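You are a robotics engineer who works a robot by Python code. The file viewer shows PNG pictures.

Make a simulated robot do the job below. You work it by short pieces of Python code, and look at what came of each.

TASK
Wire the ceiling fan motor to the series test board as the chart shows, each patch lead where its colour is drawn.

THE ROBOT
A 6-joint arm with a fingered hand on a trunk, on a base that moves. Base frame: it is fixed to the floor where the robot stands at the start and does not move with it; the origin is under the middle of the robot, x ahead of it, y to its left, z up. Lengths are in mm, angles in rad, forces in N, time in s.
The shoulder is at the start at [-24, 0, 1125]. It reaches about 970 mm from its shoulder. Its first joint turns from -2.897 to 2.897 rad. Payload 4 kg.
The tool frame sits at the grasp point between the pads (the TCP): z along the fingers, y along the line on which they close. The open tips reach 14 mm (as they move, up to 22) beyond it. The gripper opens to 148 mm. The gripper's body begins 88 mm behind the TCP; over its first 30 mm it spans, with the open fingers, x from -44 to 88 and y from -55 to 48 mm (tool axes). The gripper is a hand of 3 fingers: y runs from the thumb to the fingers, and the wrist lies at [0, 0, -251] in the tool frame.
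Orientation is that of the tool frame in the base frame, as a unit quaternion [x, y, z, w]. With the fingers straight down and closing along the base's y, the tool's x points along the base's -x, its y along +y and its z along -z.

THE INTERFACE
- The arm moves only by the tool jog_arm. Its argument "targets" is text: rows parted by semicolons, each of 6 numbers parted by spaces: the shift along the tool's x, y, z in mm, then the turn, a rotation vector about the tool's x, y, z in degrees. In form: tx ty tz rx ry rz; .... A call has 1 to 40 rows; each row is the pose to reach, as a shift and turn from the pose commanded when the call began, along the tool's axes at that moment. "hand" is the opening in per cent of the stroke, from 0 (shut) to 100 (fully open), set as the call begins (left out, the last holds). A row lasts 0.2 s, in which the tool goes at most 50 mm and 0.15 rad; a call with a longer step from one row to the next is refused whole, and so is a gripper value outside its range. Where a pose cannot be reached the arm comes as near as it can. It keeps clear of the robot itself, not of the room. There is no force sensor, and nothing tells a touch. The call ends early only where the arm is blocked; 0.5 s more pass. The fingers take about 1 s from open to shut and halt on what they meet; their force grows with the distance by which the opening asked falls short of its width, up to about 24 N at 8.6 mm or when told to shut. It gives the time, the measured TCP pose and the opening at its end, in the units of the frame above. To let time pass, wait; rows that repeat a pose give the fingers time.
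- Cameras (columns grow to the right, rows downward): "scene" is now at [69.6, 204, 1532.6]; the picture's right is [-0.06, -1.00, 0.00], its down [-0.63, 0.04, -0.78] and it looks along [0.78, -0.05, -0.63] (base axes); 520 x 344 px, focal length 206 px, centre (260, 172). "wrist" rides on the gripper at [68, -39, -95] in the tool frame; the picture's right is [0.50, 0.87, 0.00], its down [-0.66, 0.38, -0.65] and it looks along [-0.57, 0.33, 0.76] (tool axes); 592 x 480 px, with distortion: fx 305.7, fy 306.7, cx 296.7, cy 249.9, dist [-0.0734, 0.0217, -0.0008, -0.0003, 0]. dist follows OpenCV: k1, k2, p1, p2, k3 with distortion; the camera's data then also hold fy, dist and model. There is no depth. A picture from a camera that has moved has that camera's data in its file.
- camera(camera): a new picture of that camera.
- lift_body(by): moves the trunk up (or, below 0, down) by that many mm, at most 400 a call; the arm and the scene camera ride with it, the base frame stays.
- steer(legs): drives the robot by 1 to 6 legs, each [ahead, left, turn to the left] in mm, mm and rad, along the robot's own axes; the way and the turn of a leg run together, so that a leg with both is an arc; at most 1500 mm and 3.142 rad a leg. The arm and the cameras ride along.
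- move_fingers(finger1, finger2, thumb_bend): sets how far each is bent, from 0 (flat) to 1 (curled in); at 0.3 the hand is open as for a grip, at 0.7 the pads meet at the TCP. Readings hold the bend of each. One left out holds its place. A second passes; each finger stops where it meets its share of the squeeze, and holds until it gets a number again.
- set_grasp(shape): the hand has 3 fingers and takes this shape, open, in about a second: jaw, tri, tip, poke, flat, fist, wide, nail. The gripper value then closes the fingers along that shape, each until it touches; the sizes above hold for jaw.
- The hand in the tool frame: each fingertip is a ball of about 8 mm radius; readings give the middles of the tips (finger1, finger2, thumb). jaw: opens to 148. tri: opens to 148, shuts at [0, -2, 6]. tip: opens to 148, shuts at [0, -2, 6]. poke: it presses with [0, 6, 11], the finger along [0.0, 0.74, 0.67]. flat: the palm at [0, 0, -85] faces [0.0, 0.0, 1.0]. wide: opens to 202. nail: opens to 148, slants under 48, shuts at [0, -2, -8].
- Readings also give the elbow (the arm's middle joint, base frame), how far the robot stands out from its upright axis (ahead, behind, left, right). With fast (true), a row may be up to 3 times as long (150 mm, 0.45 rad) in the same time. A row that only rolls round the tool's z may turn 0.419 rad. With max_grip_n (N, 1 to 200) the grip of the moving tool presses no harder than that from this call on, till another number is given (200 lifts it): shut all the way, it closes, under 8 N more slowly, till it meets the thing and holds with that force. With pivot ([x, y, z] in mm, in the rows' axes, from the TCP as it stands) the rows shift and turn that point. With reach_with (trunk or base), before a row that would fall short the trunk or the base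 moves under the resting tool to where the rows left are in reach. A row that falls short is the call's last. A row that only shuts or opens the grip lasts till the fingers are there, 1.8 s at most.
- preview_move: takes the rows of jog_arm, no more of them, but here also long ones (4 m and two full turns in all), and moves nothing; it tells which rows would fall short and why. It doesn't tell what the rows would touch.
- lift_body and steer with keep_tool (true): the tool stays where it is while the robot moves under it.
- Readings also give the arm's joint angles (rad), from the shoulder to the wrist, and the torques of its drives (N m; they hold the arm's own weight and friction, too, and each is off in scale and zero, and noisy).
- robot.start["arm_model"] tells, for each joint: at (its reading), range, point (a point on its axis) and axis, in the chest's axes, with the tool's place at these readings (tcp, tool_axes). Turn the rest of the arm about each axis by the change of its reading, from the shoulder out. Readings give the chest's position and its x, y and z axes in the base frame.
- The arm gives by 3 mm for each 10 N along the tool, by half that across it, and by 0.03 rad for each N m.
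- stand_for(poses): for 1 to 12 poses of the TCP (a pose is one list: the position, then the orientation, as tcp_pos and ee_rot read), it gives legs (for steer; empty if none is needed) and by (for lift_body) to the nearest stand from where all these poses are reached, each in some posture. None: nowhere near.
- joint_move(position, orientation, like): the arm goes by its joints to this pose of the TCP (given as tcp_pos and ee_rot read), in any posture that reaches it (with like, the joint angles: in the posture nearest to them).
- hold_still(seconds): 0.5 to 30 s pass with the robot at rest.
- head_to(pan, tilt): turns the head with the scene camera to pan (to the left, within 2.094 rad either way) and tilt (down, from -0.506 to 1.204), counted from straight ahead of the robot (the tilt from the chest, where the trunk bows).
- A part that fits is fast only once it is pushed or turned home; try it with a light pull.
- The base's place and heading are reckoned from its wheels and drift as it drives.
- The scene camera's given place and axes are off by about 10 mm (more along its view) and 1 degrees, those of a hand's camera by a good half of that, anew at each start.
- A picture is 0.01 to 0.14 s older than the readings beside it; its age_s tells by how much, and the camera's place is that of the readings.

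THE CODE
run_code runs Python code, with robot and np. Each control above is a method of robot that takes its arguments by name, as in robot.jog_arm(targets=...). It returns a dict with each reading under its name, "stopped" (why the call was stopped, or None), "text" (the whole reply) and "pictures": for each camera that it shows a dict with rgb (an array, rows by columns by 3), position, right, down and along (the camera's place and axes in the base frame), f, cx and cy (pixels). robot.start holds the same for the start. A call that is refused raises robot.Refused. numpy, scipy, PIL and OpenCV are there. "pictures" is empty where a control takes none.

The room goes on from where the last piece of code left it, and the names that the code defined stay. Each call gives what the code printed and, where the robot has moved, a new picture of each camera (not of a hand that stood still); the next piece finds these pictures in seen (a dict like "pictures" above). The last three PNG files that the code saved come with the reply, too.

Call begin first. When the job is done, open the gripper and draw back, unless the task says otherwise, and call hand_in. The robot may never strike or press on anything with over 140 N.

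Request:
begin()

```text
The code runs in /workdir/runs/start0.
clock: 0.0
tcp_pos: [345.6, 0.4, 1153.4]
ee_rot: [0.0, 1.0, 0.0, 0.0]
grip_width: 148.1
shape: jaw
bend: [0.3, 0.3, 0.3]
fingertips: [[70.7, 40.7, 6.0], [-70.9, 40.4, 5.9], [0.1, -82.1, 6.4]]
joint angles: [-0.003, -0.14, 0.0, 1.965, 0.0, 1.183, -1.566]
joint torques: [-0.13, -9.15, 0.19, -7.28, -0.03, -0.02, 0.1]
elbow: [10.6, -0.0, 1499.7]
trunk travel left (down, up): [-275.0, 42.0]
robot x, y, heading: [-3.4, 2.0, 0.003]
stands out: [428.0, 278.0, 340.0, 260.0]
chest position: [-53.8, 0.1, 1129.8]
chest axes: [[0.9912, 0.0, -0.1322], [0.0, 1.0, 0.0], [0.1322, 0.0, 0.9912]]
head pan, tilt: [-0.063, 0.677]
at 0 s; pictures: scene, wrist
```

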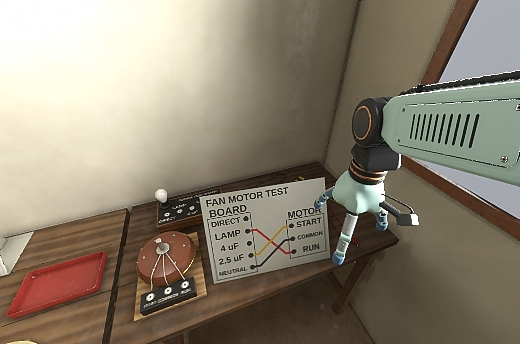

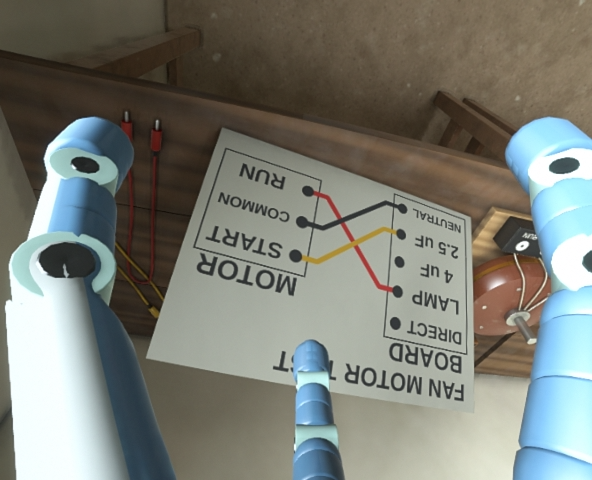

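```python
import json, pprint
from PIL import Image
s=robot.start
for k,v in s.items():
    if k!='pictures': print(k, ':', v)
for c,p in s['pictures'].items():
    print(c,{k:v for k,v in p.items() if k!='rgb'})
im=Image.fromarray(s['pictures']['scene']['rgb'])
im.crop((100,150,420,344)).resize((1280,776),Image.LANCZOS).save('a.png')
```

```text
stopped : None
text : clock: 0.0
tcp_pos: [345.6, 0.4, 1153.4]
ee_rot: [0.0, 1.0, 0.0, 0.0]
grip_width: 148.1
shape: jaw
bend: [0.3, 0.3, 0.3]
fingertips: [[70.7, 40.7, 6.0], [-70.9, 40.4, 5.9], [0.1, -82.1, 6.4]]
joint angles: [-0.003, -0.14, 0.0, 1.965, 0.0, 1.183, -1.566]
joint torques: [-0.13, -9.15, 0.19, -7.28, -0.03, -0.02, 0.1]
elbow: [10.6, -0.0, 1499.7]
trunk travel left (down, up): [-275.0, 42.0]
robot x, y, heading: [-3.4, 2.0, 0.003]
stands out: [428.0, 278.0, 340.0, 260.0]
chest position: [-53.8, 0.1, 1129.8]
chest axes: [[0.9912, 0.0, -0.1322], [0.0, 1.0, 0.0], [0.1322, 0.0, 0.9912]]
head pan, tilt: [-0.063, 0.677]
clock : 0.0
tcp_pos : [345.6, 0.4, 1153.4]
ee_rot : [0.0, 1.0, 0.0, 0.0]
grip_width : 148.1
shape : jaw
bend : [0.3, 0.3, 0.3]
fingertips : [[70.7, 40.7, 6.0], [-70.9, 40.4, 5.9], [0.1, -82.1, 6.4]]
joint angles : [-0.003, -0.14, 0.0, 1.965, 0.0, 1.183, -1.566]
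joint torques : [-0.13, -9.15, 0.19, -7.28, -0.03, -0.02, 0.1]
elbow : [10.6, -0.0, 1499.7]
trunk travel left (down, up) : [-275.0, 42.0]
robot x, y, heading : [-3.4, 2.0, 0.003]
stands out : [428.0, 278.0, 340.0, 260.0]
chest position : [-53.8, 0.1, 1129.8]
chest axes : [[0.9912, 0.0, -0.1322], [0.0, 1.0, 0.0], [0.1322, 0.0, 0.9912]]
head pan, tilt : [-0.063, 0.677]
arm_model : {'at': [-0.00436, -0.1391, 0.0, 1.96454, -0.0007, 1.18333, -1.56608], 'range': [[-2.86234, 2.86234], [-1.46608, 2.05949], [0.0, 0.0], [0.03491, 2.56563], [-2.86234, 2.86234], [-2.00713, 2.00713], [-3.00197, 3.00197]], 'point': [[30.0, 0.0, -167.5], [30.0, 0.0, 0.0], [14.4, -0.1, 111.2], [15.8, -0.1, 376.1], [132.4, 0.4, 385.0], [359.8, 1.4, 325.8], [369.1, 1.4, 256.4]], 'axis': [[0.0, 0.0, -1.0], [-0.0043, 1.0, 0.0], [0.0, 0.0, 0.0], [-0.0043, 1.0, 0.0], [0.9677, 0.0042, -0.2519], [-0.0045, 1.0, -0.0007], [0.1324, -0.0001, -0.9912]], 'slides': [False, False, False, False, False, False, False], 'tcp': [393.0, 1.4, 77.3], 'tool_axes': [[-0.9912, 0.0, -0.1324], [0.0001, 1.0, -0.0001], [0.1324, -0.0001, -0.9912]]}
scene {'position': array([  69.6,  204. , 1532.6]), 'right': array([-0.0624, -0.9981,  0.    ]), 'down': array([-0.6256,  0.0391, -0.7792]), 'along': array([ 0.7777, -0.0486, -0.6268]), 'f': 205.9, 'cx': 260.0, 'cy': 172.0, 'age_s': 0.119}
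wrist {'position': array([ 279.1,  -39.4, 1248.2]), 'right': array([-4.997e-01,  8.662e-01,  3.000e-04]), 'down': array([0.655 , 0.3776, 0.6545]), 'along': array([ 0.5669,  0.3273, -0.756 ]), 'f': 305.7, 'cx': 296.7, 'cy': 249.9, 'fy': 306.7, 'dist': array([-0.0734,  0.0217, -0.0008, -0.0003,  0.    ]), 'model': 'radial', 'age_s': 0.128}
at 0 s; pictures: a.png
```

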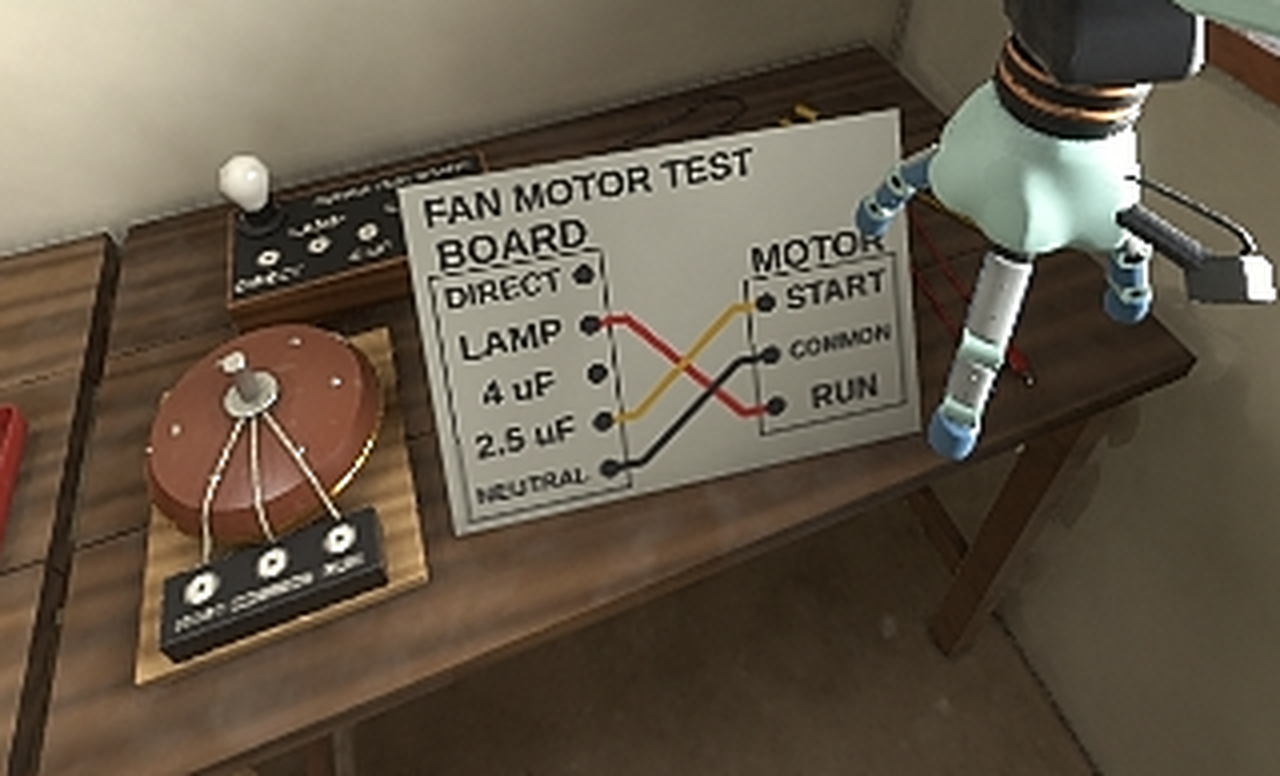

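```python
import cv2, pickle
from scipy.spatial.transform import Rotation as Rot
np.set_printoptions(precision=3,suppress=True,linewidth=160)
def ray(p,u,v):
    if 'dist' in p:
        K=np.array([[p['f'],0,p['cx']],[0,p['fy'],p['cy']],[0,0,1.]])
        x,y=cv2.undistortPoints(np.array([[[u,v]]],float),K,np.array(p['dist'],float))[0,0]
    else:
        x,y=(u-p['cx'])/p['f'],(v-p['cy'])/p['f']
    d=np.array(p['along'])+x*np.array(p['right'])+y*np.array(p['down'])
    return np.array(p['position'],float),d/np.linalg.norm(d)
def proj(p,X):
    X=np.atleast_2d(np.array(X,float))-np.array(p['position'])
    C=np.stack([X@p['right'],X@p['down'],X@p['along']],1)
    if 'dist' in p:
        K=np.array([[p['f'],0,p['cx']],[0,p['fy'],p['cy']],[0,0,1.]])
        return cv2.projectPoints(C,np.zeros(3),np.zeros(3),K,np.array(p['dist'],float))[0][:,0]
    return np.stack([p['cx']+p['f']*C[:,0]/C[:,2],p['cy']+p['f']*C[:,1]/C[:,2]],1)
def onz(p,u,v,z):
    o,d=ray(p,u,v); return o+d*(z-o[2])/d[2]
def tri(obs):
    A=np.zeros((3,3));b=np.zeros(3);rs=[]
    for p,u,v in obs:
        o,d=ray(p,u,v);M=np.eye(3)-np.outer(d,d);A+=M;b+=M@o;rs.append((o,M))
    X=np.linalg.solve(A,b)
    return X,np.array([np.linalg.norm(M@(X-o)) for o,M in rs])
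S0=s['pictures']['scene'];W0=s['pictures']['wrist']
def sc(u,v): return (100+u/4-0.375,150+v/4-0.375)
for n,a,b in [('chart TL',(399,187),(474,412)),('chart TR',(898,110),(147,357)),('chart BR',(920,430),(222,127)),('chart BL',(457,535),(471,216)),('RUN',(341,540),(522,238)),('shaft',(233,360),(532,338)),('red tip',(1030,383),(157,121))]:
    print(n,tri([(S0,*sc(*a)),(W0,*b)]))
```

```text
chart TL (array([ 509.242,  354.755, 1099.325]), array([3.288, 3.288]))
chart TR (array([ 556.896,  -31.552, 1109.665]), array([0.97, 0.97]))
chart BR (array([431.771, -57.187, 859.643]), array([8.374, 8.374]))
chart BL (array([369.088, 332.668, 853.967]), array([5.69, 5.69]))
RUN (array([351.771, 411.116, 886.301]), array([0.849, 0.849]))
shaft (array([444.903, 488.308, 987.66 ]), array([2.422, 2.422]))
red tip (array([ 399.181, -101.879,  985.262]), array([10.423, 10.423]))
at 0 s; pictures: none, as the robot has not moved
```

```python
LAST={}
def upd(r):
    for k in r:
        if k not in('pictures','text'): LAST[k]=r[k]
    return r
upd(robot.start)
def pose():
    return np.array(LAST['tcp_pos'],float),Rot.from_quat(LAST['ee_rot'])
def rows_to(way,step=40,astep=0.12,base=None):
    p0,R0=base if base else pose()
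    rows=[];pp,RR=p0,R0
    for p,R in way:
        p=np.array(p,float)
        dv=(RR.inv()*R).as_rotvec()
        n=max(1,int(np.ceil(np.linalg.norm(p-pp)/step)),int(np.ceil(np.linalg.norm(dv)/astep)))
        for i in range(1,n+1):
            q=pp+(p-pp)*i/n; Q=RR*Rot.from_rotvec(dv*i/n)
            rows.append(np.r_[R0.inv().apply(q-p0),np.degrees((R0.inv()*Q).as_rotvec())])
        pp,RR=p,R
    return rows
def fmt(rows): return '; '.join(' '.join('%.3f'%x for x in r) for r in rows)
def st():
    print('t',LAST['clock'],'tcp',LAST['tcp_pos'],'q',LAST['ee_rot'],'w',LAST['grip_width'],'stop',LAST['stopped'],'\n  j',LAST['joint angles'],'base',LAST['robot x, y, heading'],'elbow',LAST['elbow'])
def go(p,R=None,step=40,astep=0.12,quiet=False,**kw):
    if R is None: R=pose()[1]
    rows=rows_to([(p,R)],step,astep)
    assert len(rows)<=40,len(rows)
    r=upd(robot.jog_arm(targets=fmt(rows),**kw))
    if not quiet or r['stopped']: st()
    return r
def cam(c):
    r=robot.camera(camera=c); upd(r); return r['pictures'][c]
def save(p,name,crop=None,k=2):
    im=Image.fromarray(p['rgb'])
    if crop: im=im.crop(crop)
    im.resize((int(im.width*k),int(im.height*k)),Image.BICUBIC).save(name)
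def Rdown(yaw):  # yaw degrees about base z from start orientation
    return Rot.from_euler('z',yaw,degrees=True)*Rot.from_quat([0,1,0,0])
go([330,0,1260],Rdown(0))
P={}
for i,(pan,tilt) in enumerate([(-0.7,0.8),(0.7,0.8),(0,1.2)]):
    upd(robot.head_to(pan=pan,tilt=tilt)); P['h%d'%i]=cam('scene'); save(P['h%d'%i],'h%d.png'%i)
```

```text
t 1.1 tcp [326.7, 0.2, 1262.2] q [0.0, 1.0, 0.0, 0.0] w 148.1 stop None 
  j [-0.003, -0.225, 0.0, 1.745, -0.002, 1.489, -1.567] base [-3.4, 2.0, 0.003] elbow [-20.7, -0.9, 1500.9]
at 6 s; pictures: scene, wrist, h0.png, h1.png, h2.png
```

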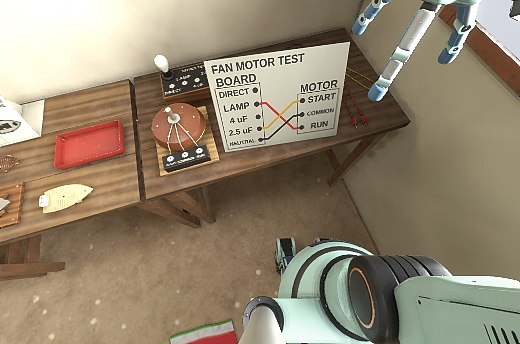

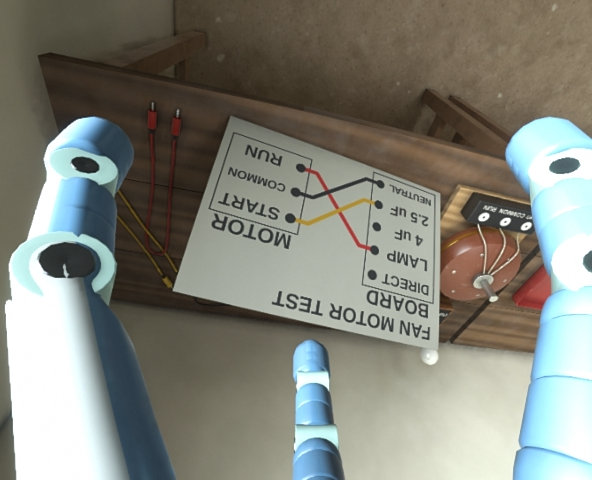

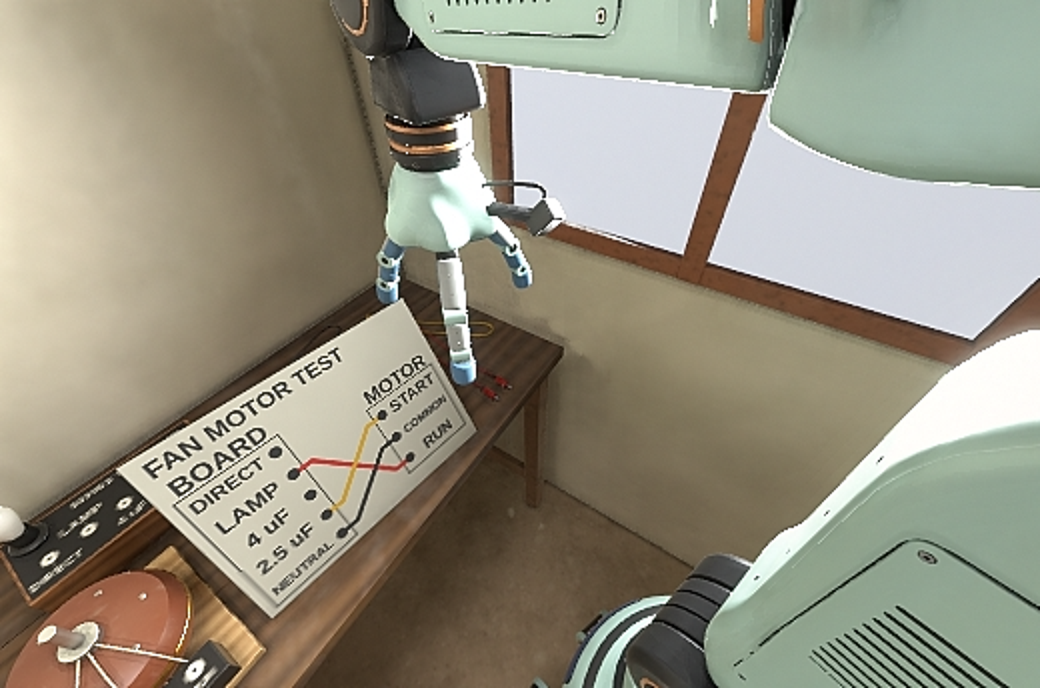

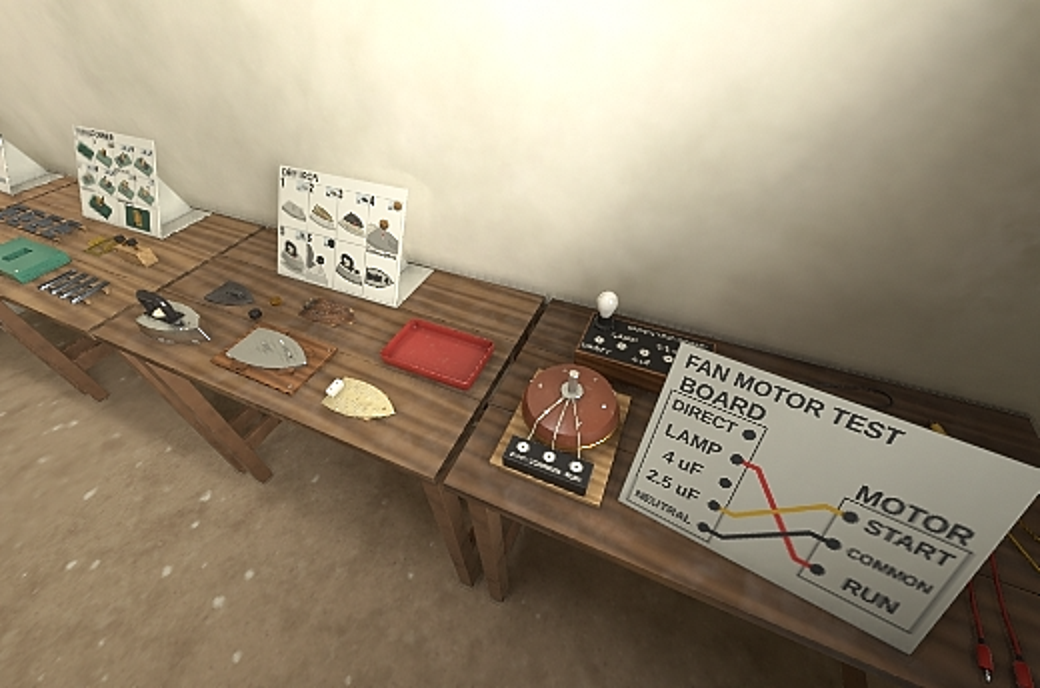

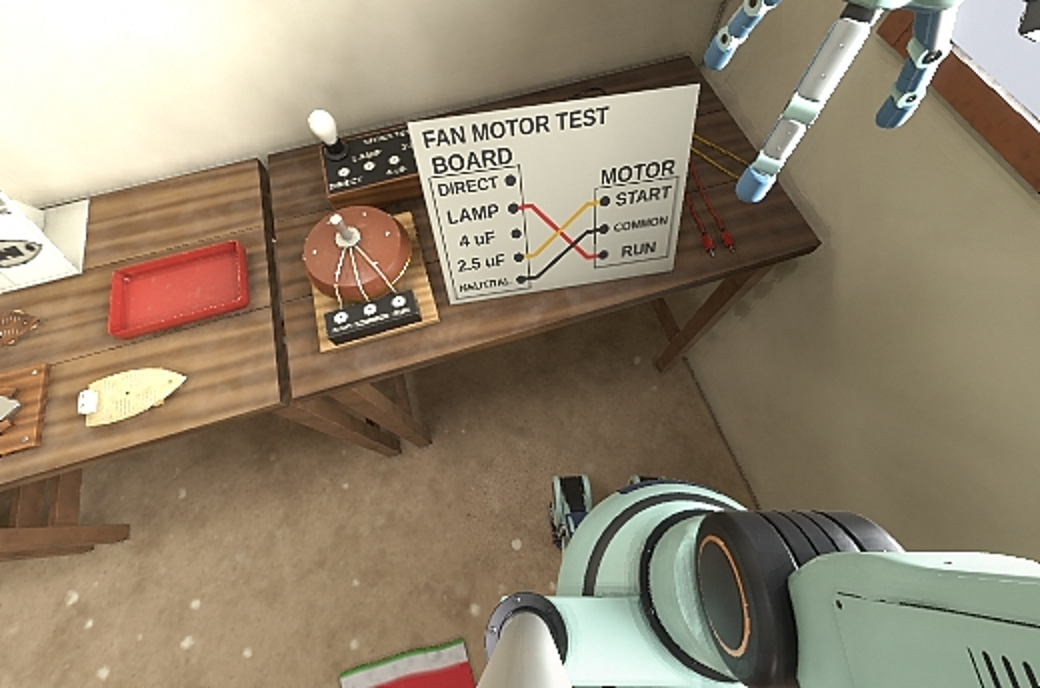

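```python
W1=seen['wrist'];P['w1']=W1
h2=P['h2'];h1=P['h1'];h0=P['h0']
def H(u,v): return (u/2-.25,v/2-.25)
print('front right',tri([(h2,*H(820,243)),(W1,39,55),(h0,*H(563,346))]))
print('chart BR',tri([(h2,*H(673,271)),(W1,231,116),(h0,*H(477,428)),(W0,222,127)]))
print('chart BL',tri([(h2,*H(450,304)),(W1,440,193),(h0,*H(274,616)),(W0,471,216)]))
print('chart TL',tri([(h2,*H(408,122)),(W1,438,349),(h0,*H(117,467)),(W0,474,412)]))
print('chart TR',tri([(h2,*H(699,84)),(W1,172,290),(h0,*H(401,299)),(W0,147,357)]))
print('red1',tri([(h2,*H(713,255)),(W1,178,111),(W0,157,121)]))
print('red2',tri([(h2,*H(733,252)),(W1,153,103),(W0,127,112)]))
for n,uv in dict(FR=(820,243),BR=(692,57),FL=(292,395),BL=(268,155)).items(): print(n,onz(h2,*H(*uv),850))
print('wall base',onz(h2,*H(690,365),0),onz(h2,*H(757,508),0))
```

```text
front right (array([ 506.05 , -362.941,  816.518]), array([ 7.348, 14.132,  8.801]))
chart BR (array([434.957, -59.533, 849.302]), array([12.251, 12.236,  9.977, 10.025]))
chart BL (array([368.158, 335.411, 849.665]), array([10.326, 11.38 ,  8.749,  7.724]))
chart TL (array([ 507.036,  355.361, 1098.443]), array([9.215, 9.223, 5.541, 5.641]))
chart TR (array([ 560.395,  -31.294, 1106.303]), array([ 5.529, 11.313,  8.28 ,  2.371]))
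red1 (array([ 469.689, -133.911,  853.412]), array([15.964,  9.092,  6.875]))
red2 (array([ 478.352, -172.589,  850.172]), array([16.525,  8.87 ,  7.69 ]))
FR [ 481.246 -342.376  850.   ]
BR [ 985.219 -182.943  850.   ]
FL [195.707 573.395 850.   ]
BL [694.234 721.317 850.   ]
wall base [ 526.117 -435.781    0.   ] [  19.95  -585.238    0.   ]
at 6 s; pictures: none, as the robot has not moved
```

```python
p0=np.array(robot.start['tcp_pos']);R0=Rot.from_quat(robot.start['ee_rot'])
CAMP=np.array([68,-39,-95.])
print(R0.inv().apply(W0['position']-p0))
CAMR=R0.inv().as_matrix()@np.stack([W0['right'],W0['down'],W0['along']],1)
print(CAMR)
CAMR=Rot.from_matrix(CAMR)
def campose(c,az,tilt=0):
    # camera at c; picture's up points to azimuth az; tilt>0 looks toward az
    a=np.radians(az);t=np.radians(tilt)
    f=np.array([np.cos(a),np.sin(a),0]);z=np.array([0,0,1.])
    along=-z*np.cos(t)+f*np.sin(t);down=-(f*np.cos(t)+z*np.sin(t));right=np.cross(down,along)
    R=Rot.from_matrix(np.stack([right,down,along],1))*CAMR.inv()
    return np.array(c,float)-R.apply(CAMP),R
def prev(p,R):
    rows=rows_to([(p,R)],step=100,astep=0.3)
    print(robot.preview_move(targets=fmt(rows))['text'])
upd(robot.head_to(pan=0,tilt=0.85))
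# roll first
r=upd(robot.jog_arm(targets='; '.join('0 0 0 0 0 %f'%(a) for a in np.linspace(0,190,11)[1:])));st()
p,R=campose([560,-30,1330],17,0);print(p,R.apply([0,0,1]));prev(p,R)
```

```text
[ 66.5 -39.8 -94.8]
[[ 0.5   -0.655 -0.567]
 [ 0.866  0.378  0.327]
 [-0.    -0.654  0.756]]
t 9.5 tcp [331.3, 2.1, 1261.0] q [0.996, -0.088, 0.0, 0.0] w 148.1 stop None 
  j [-0.005, -0.213, 0.0, 1.735, -0.002, 1.491, 1.752] base [-3.4, 2.0, 0.003] elbow [-16.3, 2.6, 1501.5]
[ 562.724  -28.93  1206.868] [ 0.626  0.192 -0.756]
every row is in reach
fingertips at the last pose, as now bent (base frame): [[616.0, -87.0, 1229.0], [506.0, -47.0, 1148.0], [574.0, 48.0, 1229.0]]
at 10 s; pictures: scene, wrist
```

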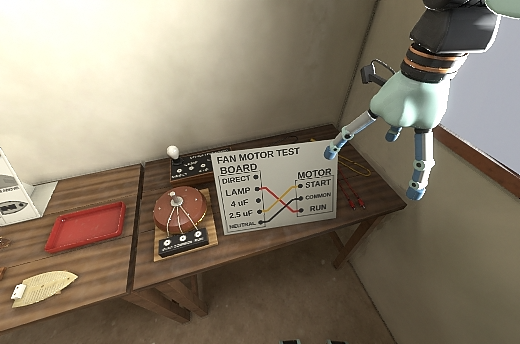

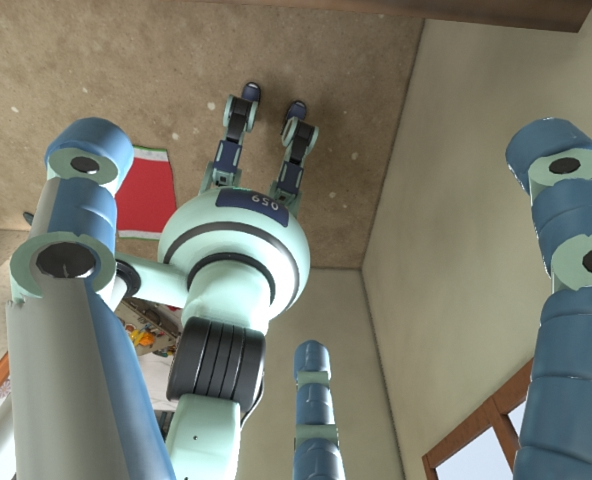

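```python
p,R=campose([620,-30,1380],17,0);prev(p,R);go(p,R)
P['a1']=cam('wrist');save(P['a1'],'a.png')
```

```text
every row is in reach
fingertips at the last pose, as now bent (base frame): [[676.0, -87.0, 1279.0], [566.0, -47.0, 1198.0], [634.0, 49.0, 1279.0]]
t 11.6 tcp [621.6, -29.7, 1254.4] q [0.932, -0.106, 0.319, -0.14] w 148.1 stop None 
  j [0.175, 0.173, 0.0, 1.452, 0.463, 0.784, 1.403] base [-3.4, 2.0, 0.003] elbow [123.2, -15.2, 1474.3]
at 12 s; pictures: scene, wrist, a.png
```

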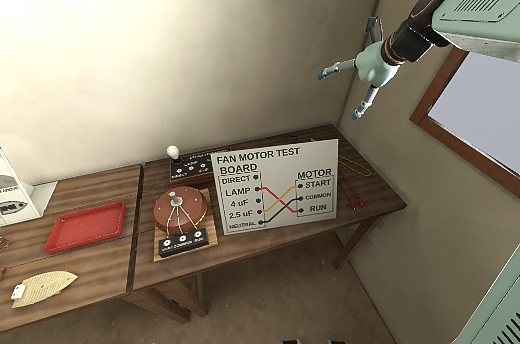

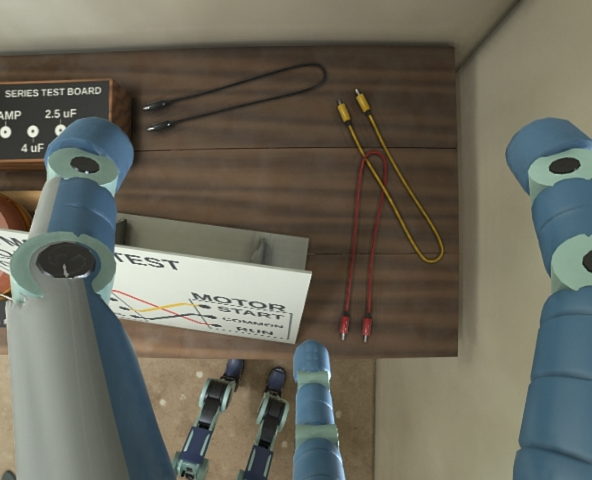

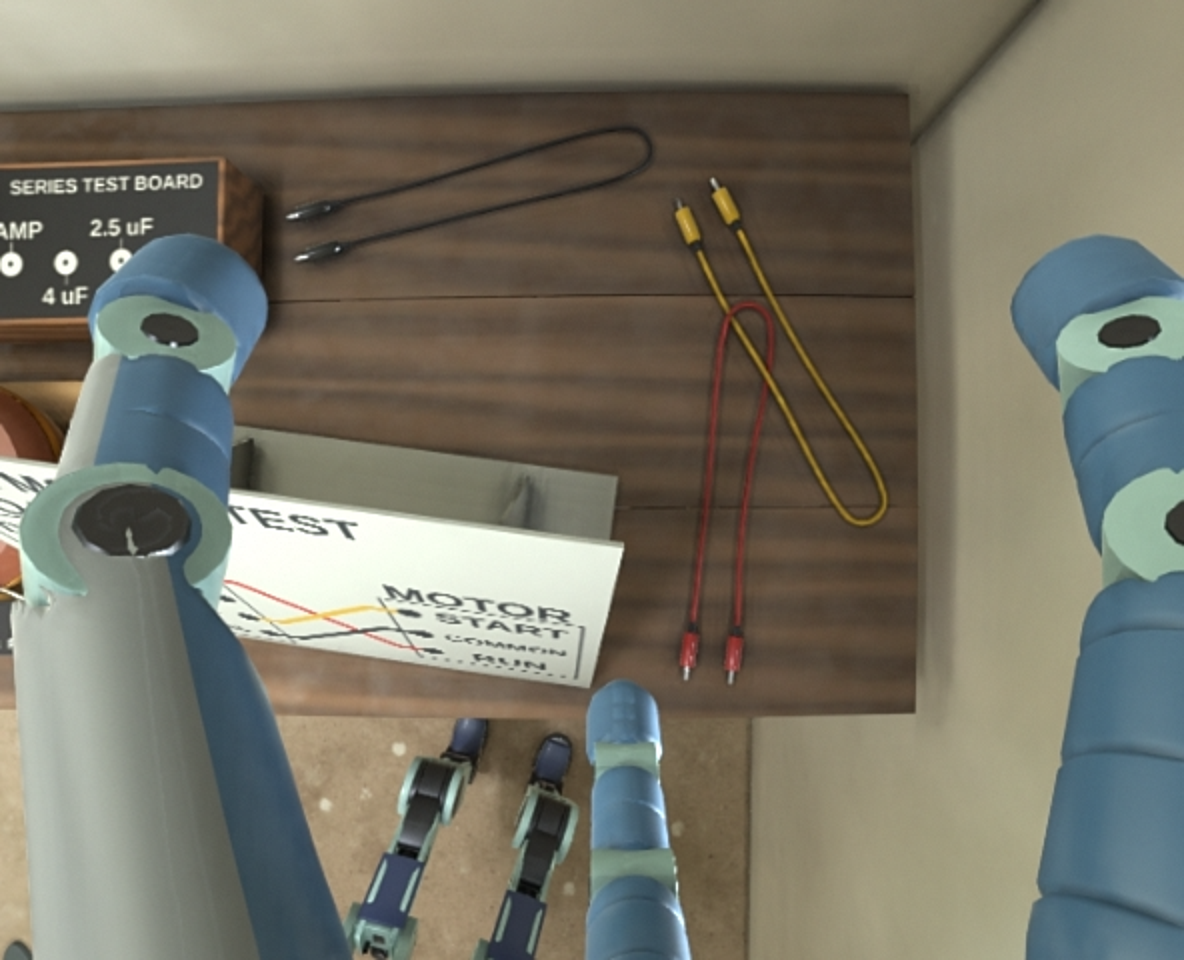

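```python
p,R=campose([640,200,1380],17,0);go(p,R)
P['a2']=cam('wrist');save(P['a2'],'a.png')
p,R=campose([560,420,1380],17,0);prev(p,R);go(p,R)
P['a3']=cam('wrist');save(P['a3'],'b.png')
```

```text
t 13.3 tcp [640.8, 202.5, 1257.8] q [0.931, -0.106, 0.319, -0.14] w 148.1 stop None 
  j [-0.325, 0.283, 0.0, 1.29, -0.072, 0.733, 2.14] base [-3.4, 2.0, 0.003] elbow [153.9, 44.0, 1454.3]
every row is in reach
fingertips at the last pose, as now bent (base frame): [[618.0, 362.0, 1280.0], [509.0, 402.0, 1198.0], [577.0, 498.0, 1279.0]]
t 14.9 tcp [560.3, 418.7, 1257.8] q [0.931, -0.106, 0.322, -0.139] w 148.1 stop None 
  j [-0.771, 0.424, 0.0, 1.112, -0.49, 0.895, 2.723] base [-3.4, 2.0, 0.003] elbow [154.3, 131.3, 1429.0]
at 15 s; pictures: scene, wrist, a.png, b.png
```

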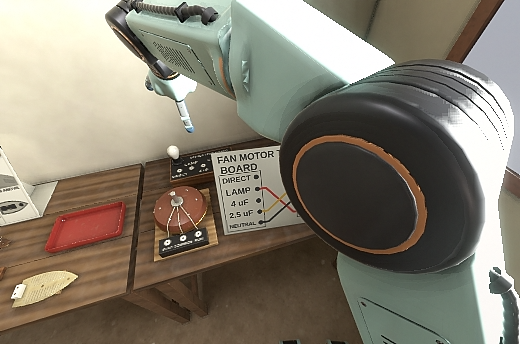

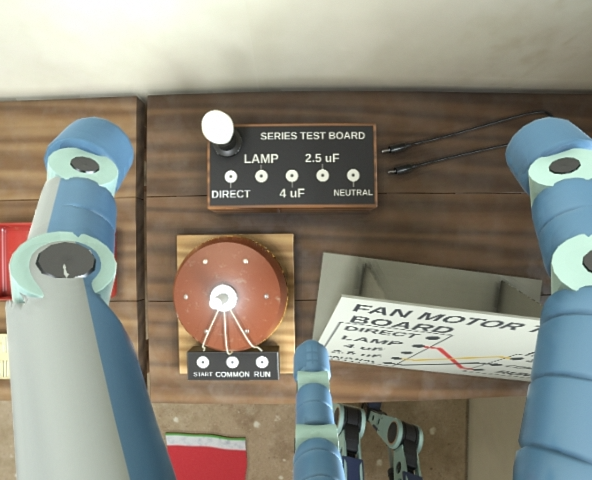

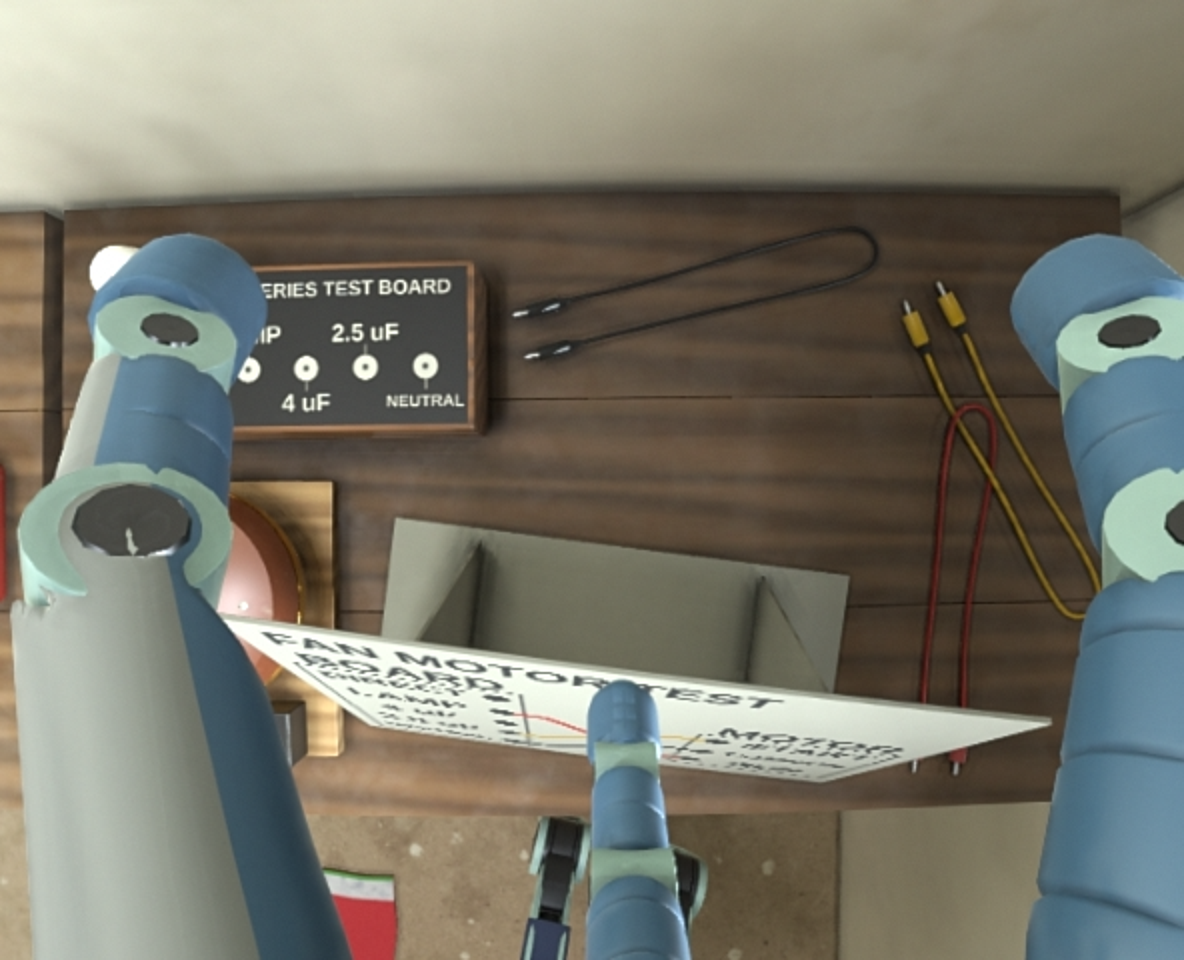

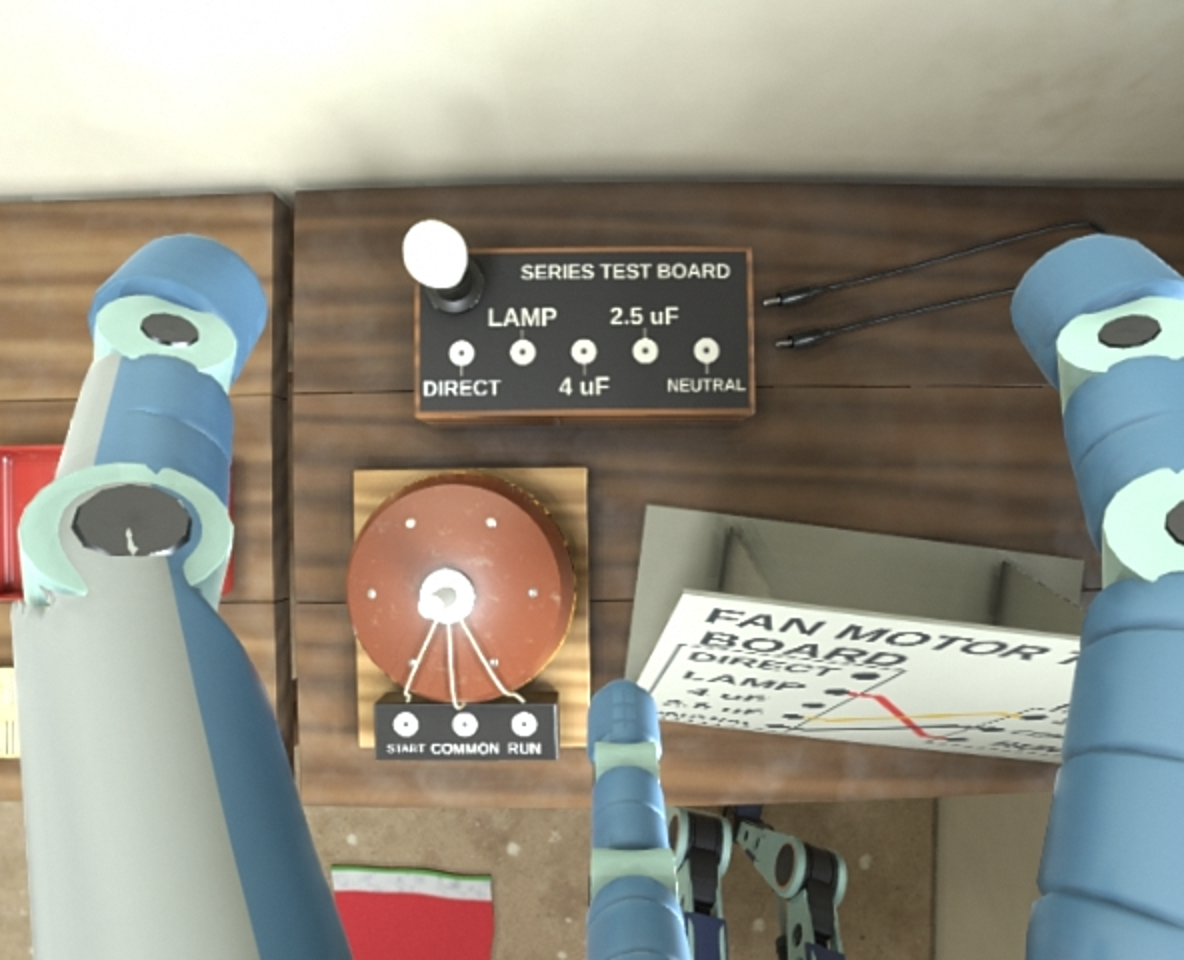

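```python
a1,a2,a3=P['a1'],P['a2'],P['a3']
TB=Rot.from_euler('z',17,degrees=True)
def T(X): return TB.inv().apply(X)
def show(n,obs):
    X,e=tri([(p,*H(u,v)) for p,u,v in obs]);print(n,X,'table',T(X),e);return X
show('LAMP',[(a1,10,265),(a3,522,351)])
show('4uF',[(a1,65,263),(a2,306,369),(a3,583,351)])
show('2.5',[(a2,365,367),(a3,645,350)])
show('NEU',[(a2,425,366),(a3,706,350)])
show('board BR',[(a1,221,158),(a2,473,262),(a3,751,248)])
show('blk1 tip',[(a1,286,217),(a2,513,315),(a3,763,302)])
show('blk2 tip',[(a1,295,260),(a2,524,357),(a3,777,345)])
show('yel1 tip',[(a1,677,198),(a2,905,300)])
show('yel2 tip',[(a1,713,179),(a2,939,282)])
show('red1 tip',[(a1,686,680),(a2,914,773)])
show('red2 tip',[(a1,730,684),(a2,955,775)])
show('table BR',[(a1,908,94),(a2,1119,196)])
show('table BL',[(a2,65,211),(a3,296,191)])
show('chart TR',[(a1,624,543),(a2,1051,718)])
show('chart BR',[(a1,588,687),(a2,826,781)])
show('chart base R',[(a1,617,476),(a2,850,575),(a3,1083,560)])
show('chart base L',[(a2,396,518),(a3,647,506)])
show('motor base',[(a2,333,482),(a3,587,467)])
print('chart TL',tri([(a3,*H(685,591)),(W0,474,412),(W1,438,349)]), T([507,355,1098]))
print('RUN',tri([(a3,*H(524,723)),(W0,522,238),(W1,506,223)]))
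print('bulb',tri([(a3,*H(435,255)),(W1,429,355)]))
print('shaft',tri([(a3,*H(432,601)),(W1,493,298),(W0,532,338)]))
print('tableFR',T(onz(a1,*H(915,712),850)))
```

```text
LAMP [661.231 509.055 880.761] table [781.172 293.486 880.761] [0.829 0.829]
4uF [674.911 460.45  881.408] table [780.043 243.006 881.408] [2.418 2.32  0.524]
2.5 [689.255 412.254 881.905] table [779.67  192.722 881.905] [0.961 0.961]
NEU [704.133 364.426 882.036] table [779.913 142.633 882.036] [0.835 0.835]
board BR [797.443 352.59  884.079] table [865.686 104.034 884.079] [1.88  1.629 0.792]
blk1 tip [780.99  320.34  824.635] table [840.523  78.004 824.635] [3.129 2.387 0.933]
blk2 tip [745.348 297.904 827.844] table [799.879  66.969 827.844] [1.854 1.208 0.65 ]
yel1 tip [900.483 -21.756 829.262] table [ 854.775 -284.081  829.262] [1.22 1.22]
yel2 tip [926.827 -47.982 830.005] table [ 872.301 -316.863  830.005] [1.463 1.463]
red1 tip [ 487.145 -156.22   834.874] table [ 420.185 -291.821  834.874] [1.61 1.61]
red2 tip [ 495.158 -195.533  833.852] table [ 416.354 -331.759  833.852] [1.317 1.317]
table BR [1069.148 -201.185  821.182] table [ 963.61  -504.982  821.182] [1.47 1.47]
table BL [756.908 771.32  818.192] table [949.347 516.318 818.192] [1.555 1.555]
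chart TR [ 602.668  -50.629 1087.723] table [ 561.532 -224.62  1087.723] [0.618 0.618]
chart BR [459.775 -73.592 844.766] table [ 418.169 -204.802  844.766] [0.275 0.275]
chart base R [642.766 -44.641 824.665] table [ 601.628 -230.617  824.665] [2.    1.585 1.639]
chart base L [569.98  368.921 820.394] table [652.937 186.155 820.394] [0.005 0.005]
motor base [586.433 431.141 831.231] table [686.862 240.846 831.231] [1.156 1.156]
chart TL (array([ 524.948,  368.968, 1096.209]), array([8.669, 4.044, 4.809])) [ 588.638  191.256 1098.   ]
RUN (array([356.423, 428.385, 895.401]), array([19.219, 17.729, 31.024]))
bulb (array([683.591, 571.144, 971.129]), array([5.111, 5.111]))
shaft (array([457.88 , 504.871, 980.799]), array([9.579, 5.335, 5.503]))
tableFR [ 395.492 -494.463  850.   ]
at 15 s; pictures: none, as the robot has not moved
```

```python
p,R=campose([520,200,1400],17,0);go(p,R)
def fing(r): print(r['shape'],r['grip_width'],r['bend'],r['fingertips'])
ims=[]
for sh in ['jaw','tip','nail']:
    upd(robot.set_grasp(shape=sh))
    for h in [30,20,10,0]:
        r=upd(robot.jog_arm(targets='0 0 0 0 0 0',hand=h));fing(r)
        if h in(10,): ims.append(cam('wrist')['rgb'])
Image.fromarray(np.hstack(ims)).save('a.png')
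```

```text
t 16.5 tcp [524.6, 200.3, 1276.4] q [0.931, -0.104, 0.321, -0.141] w 148.1 stop None 
  j [-0.415, -0.026, 0.0, 1.665, -0.185, 0.672, 2.29] base [-3.4, 2.0, 0.003] elbow [51.9, 7.3, 1493.4]
jaw 42.2 [0.61, 0.62, 0.58] [[22.4, 12.6, 3.4], [-21.2, 12.9, 3.8], [0.2, -27.6, 4.5]]
jaw 29.5 [0.62, 0.62, 0.62] [[20.3, 10.9, 5.6], [-19.6, 11.2, 4.9], [-0.1, -22.8, 5.8]]
jaw 15.2 [0.67, 0.67, 0.66] [[12.1, 7.1, 5.3], [-12.9, 7.5, 5.2], [0.1, -15.4, 6.0]]
jaw 0.0 [0.7, 0.7, 0.7] [[5.2, 3.7, 5.9], [-5.0, 3.6, 6.1], [-0.3, -6.1, 6.8]]
tip 43.7 [0.6, 0.61, 0.57] [[23.7, 12.7, 4.6], [-21.7, 12.8, 4.6], [-0.7, -30.3, 4.8]]
tip 29.1 [0.66, 0.66, 0.62] [[15.5, 9.5, 3.8], [-15.2, 8.5, 3.7], [0.2, -20.1, 3.6]]
tip 13.8 [0.71, 0.72, 0.67] [[7.8, 4.6, 1.1], [-6.1, 2.8, 1.7], [0.2, -10.4, 2.1]]
tip 0.1 [0.71, 0.71, 0.71] [[6.3, 3.4, 5.9], [-5.3, 2.8, 6.0], [-0.3, -6.1, 4.4]]
nail 43.2 [0.62, 0.62, 0.51] [[26.1, 14.8, -8.9], [-26.6, 14.7, -7.8], [-0.2, -29.7, -8.8]]
nail 28.1 [0.68, 0.68, 0.55] [[19.4, 10.7, -7.7], [-16.9, 11.2, -7.2], [0.7, -22.4, -7.9]]
nail 14.3 [0.73, 0.72, 0.6] [[11.1, 6.3, -8.6], [-12.5, 7.2, -9.2], [0.7, -14.6, -9.0]]
nail 0.0 [0.74, 0.74, 0.65] [[5.7, 3.9, -7.3], [-7.6, 3.1, -7.2], [0.4, -6.1, -7.5]]
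at 37 s; pictures: scene, wrist, a.png
```

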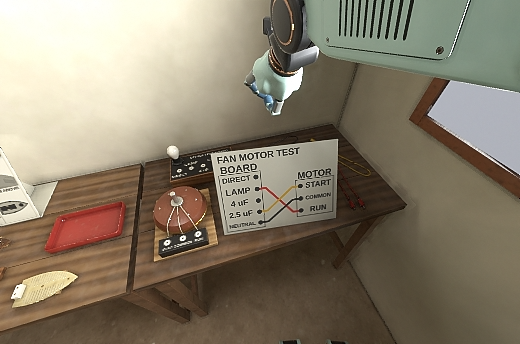

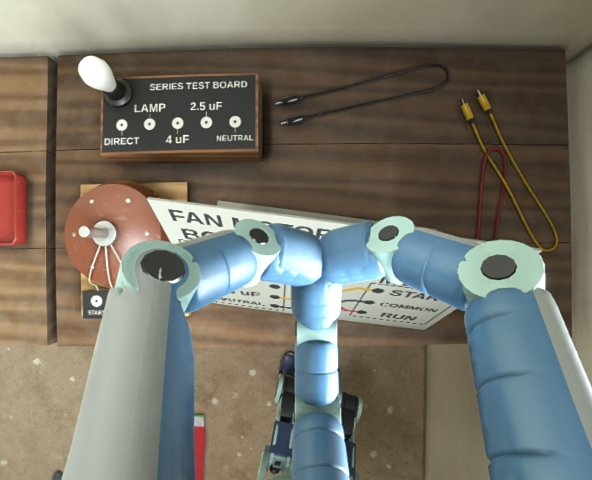

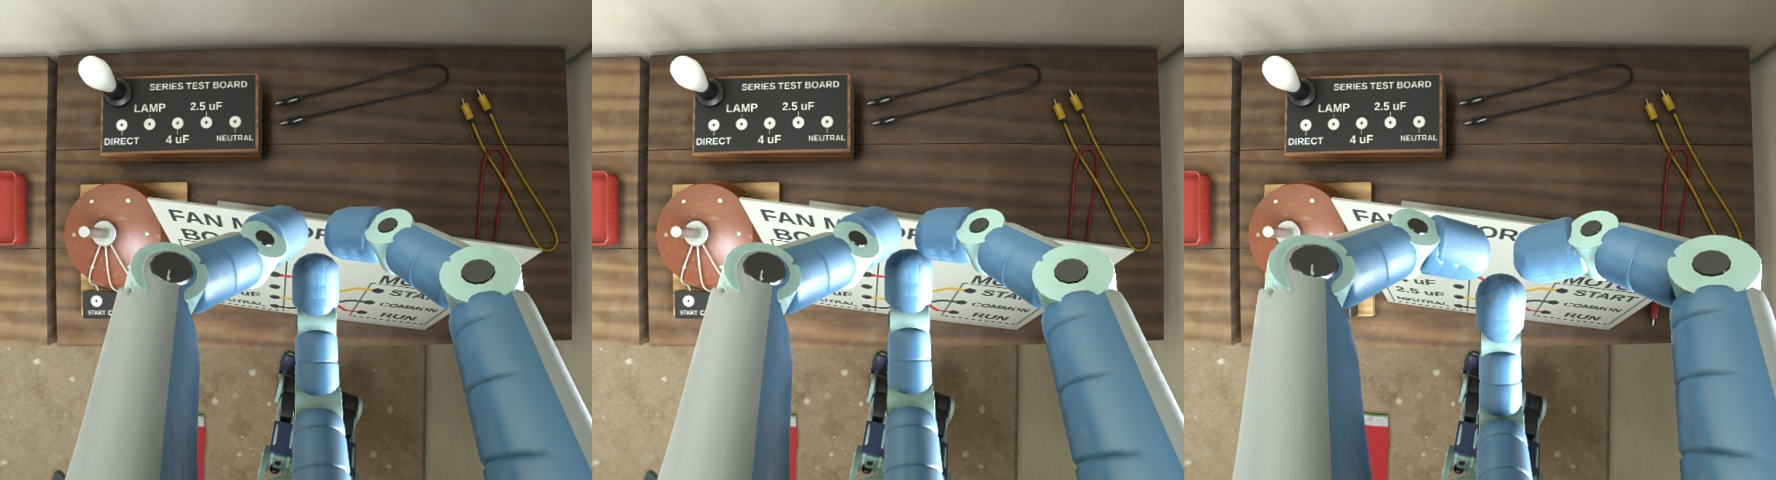

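```python
upd(robot.set_grasp(shape='jaw'))
for b in [0,0.15,0.3,0.45,0.6,0.7,0.8,0.9,1.0]:
    r=upd(robot.move_fingers(finger1=0.3,finger2=0.3,thumb_bend=b));fing(r)
save(cam('wrist'),'a.png')
r=upd(robot.move_fingers(finger1=0.66,finger2=0.66));fing(r)
r=upd(robot.move_fingers(finger1=0.7,finger2=0.7));fing(r)
save(cam('wrist'),'b.png')
r=upd(robot.move_fingers(finger1=0.5,finger2=0.5));fing(r)
upd(robot.set_grasp(shape='jaw'))
r=upd(robot.jog_arm(targets='0 0 0 0 0 0',hand=10));fing(r)
save(cam('scene'),'c.png',crop=(200,0,360,130),k=7)
```

```text
fingers 154.7 [0.3, 0.3, 0.0] [[71.3, 41.1, 5.8], [-70.8, 40.8, 5.4], [-0.2, -112.4, -15.5]]
fingers 142.7 [0.3, 0.3, 0.1] [[71.3, 41.1, 5.8], [-70.8, 40.8, 5.4], [-0.4, -98.4, -4.2]]
fingers 127.1 [0.3, 0.3, 0.27] [[71.3, 41.1, 5.8], [-70.8, 40.8, 5.4], [-0.6, -82.2, 5.5]]
fingers 116.0 [0.3, 0.3, 0.33] [[71.3, 41.1, 5.8], [-70.8, 40.8, 5.4], [0.7, -68.9, 7.6]]
fingers 81.6 [0.3, 0.3, 0.61] [[71.3, 41.1, 5.8], [-70.8, 40.8, 5.4], [0.2, -25.1, 4.0]]
fingers 71.3 [0.3, 0.3, 0.7] [[71.3, 41.1, 5.8], [-70.8, 40.8, 5.4], [0.2, -7.9, 6.5]]
fingers 64.0 [0.3, 0.3, 0.8] [[71.3, 41.1, 5.8], [-70.8, 40.8, 5.4], [0.3, 8.5, -6.4]]
fingers 63.2 [0.3, 0.3, 0.95] [[71.3, 41.1, 5.8], [-70.8, 40.8, 5.4], [-0.3, 21.0, -20.1]]
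fingers 72.1 [0.3, 0.3, 1.0] [[71.3, 41.1, 5.8], [-70.8, 40.8, 5.4], [-0.2, 26.9, -41.2]]
fingers 42.3 [0.61, 0.62, 1.0] [[19.3, 11.2, 8.4], [-18.9, 10.9, 7.9], [-0.1, 27.4, -43.1]]
fingers 38.3 [0.7, 0.7, 1.0] [[8.6, 3.4, 5.9], [-7.1, 4.0, 6.0], [-0.3, 27.1, -41.0]]
fingers 43.6 [0.52, 0.53, 1.0] [[35.9, 19.2, 5.8], [-34.9, 19.9, 6.0], [-0.3, 27.1, -41.0]]
jaw 13.4 [0.66, 0.66, 0.67] [[12.3, 6.4, 6.3], [-13.0, 6.7, 5.6], [0.0, -15.3, 6.4]]
at 55 s; pictures: scene, wrist, a.png, b.png, c.png
```

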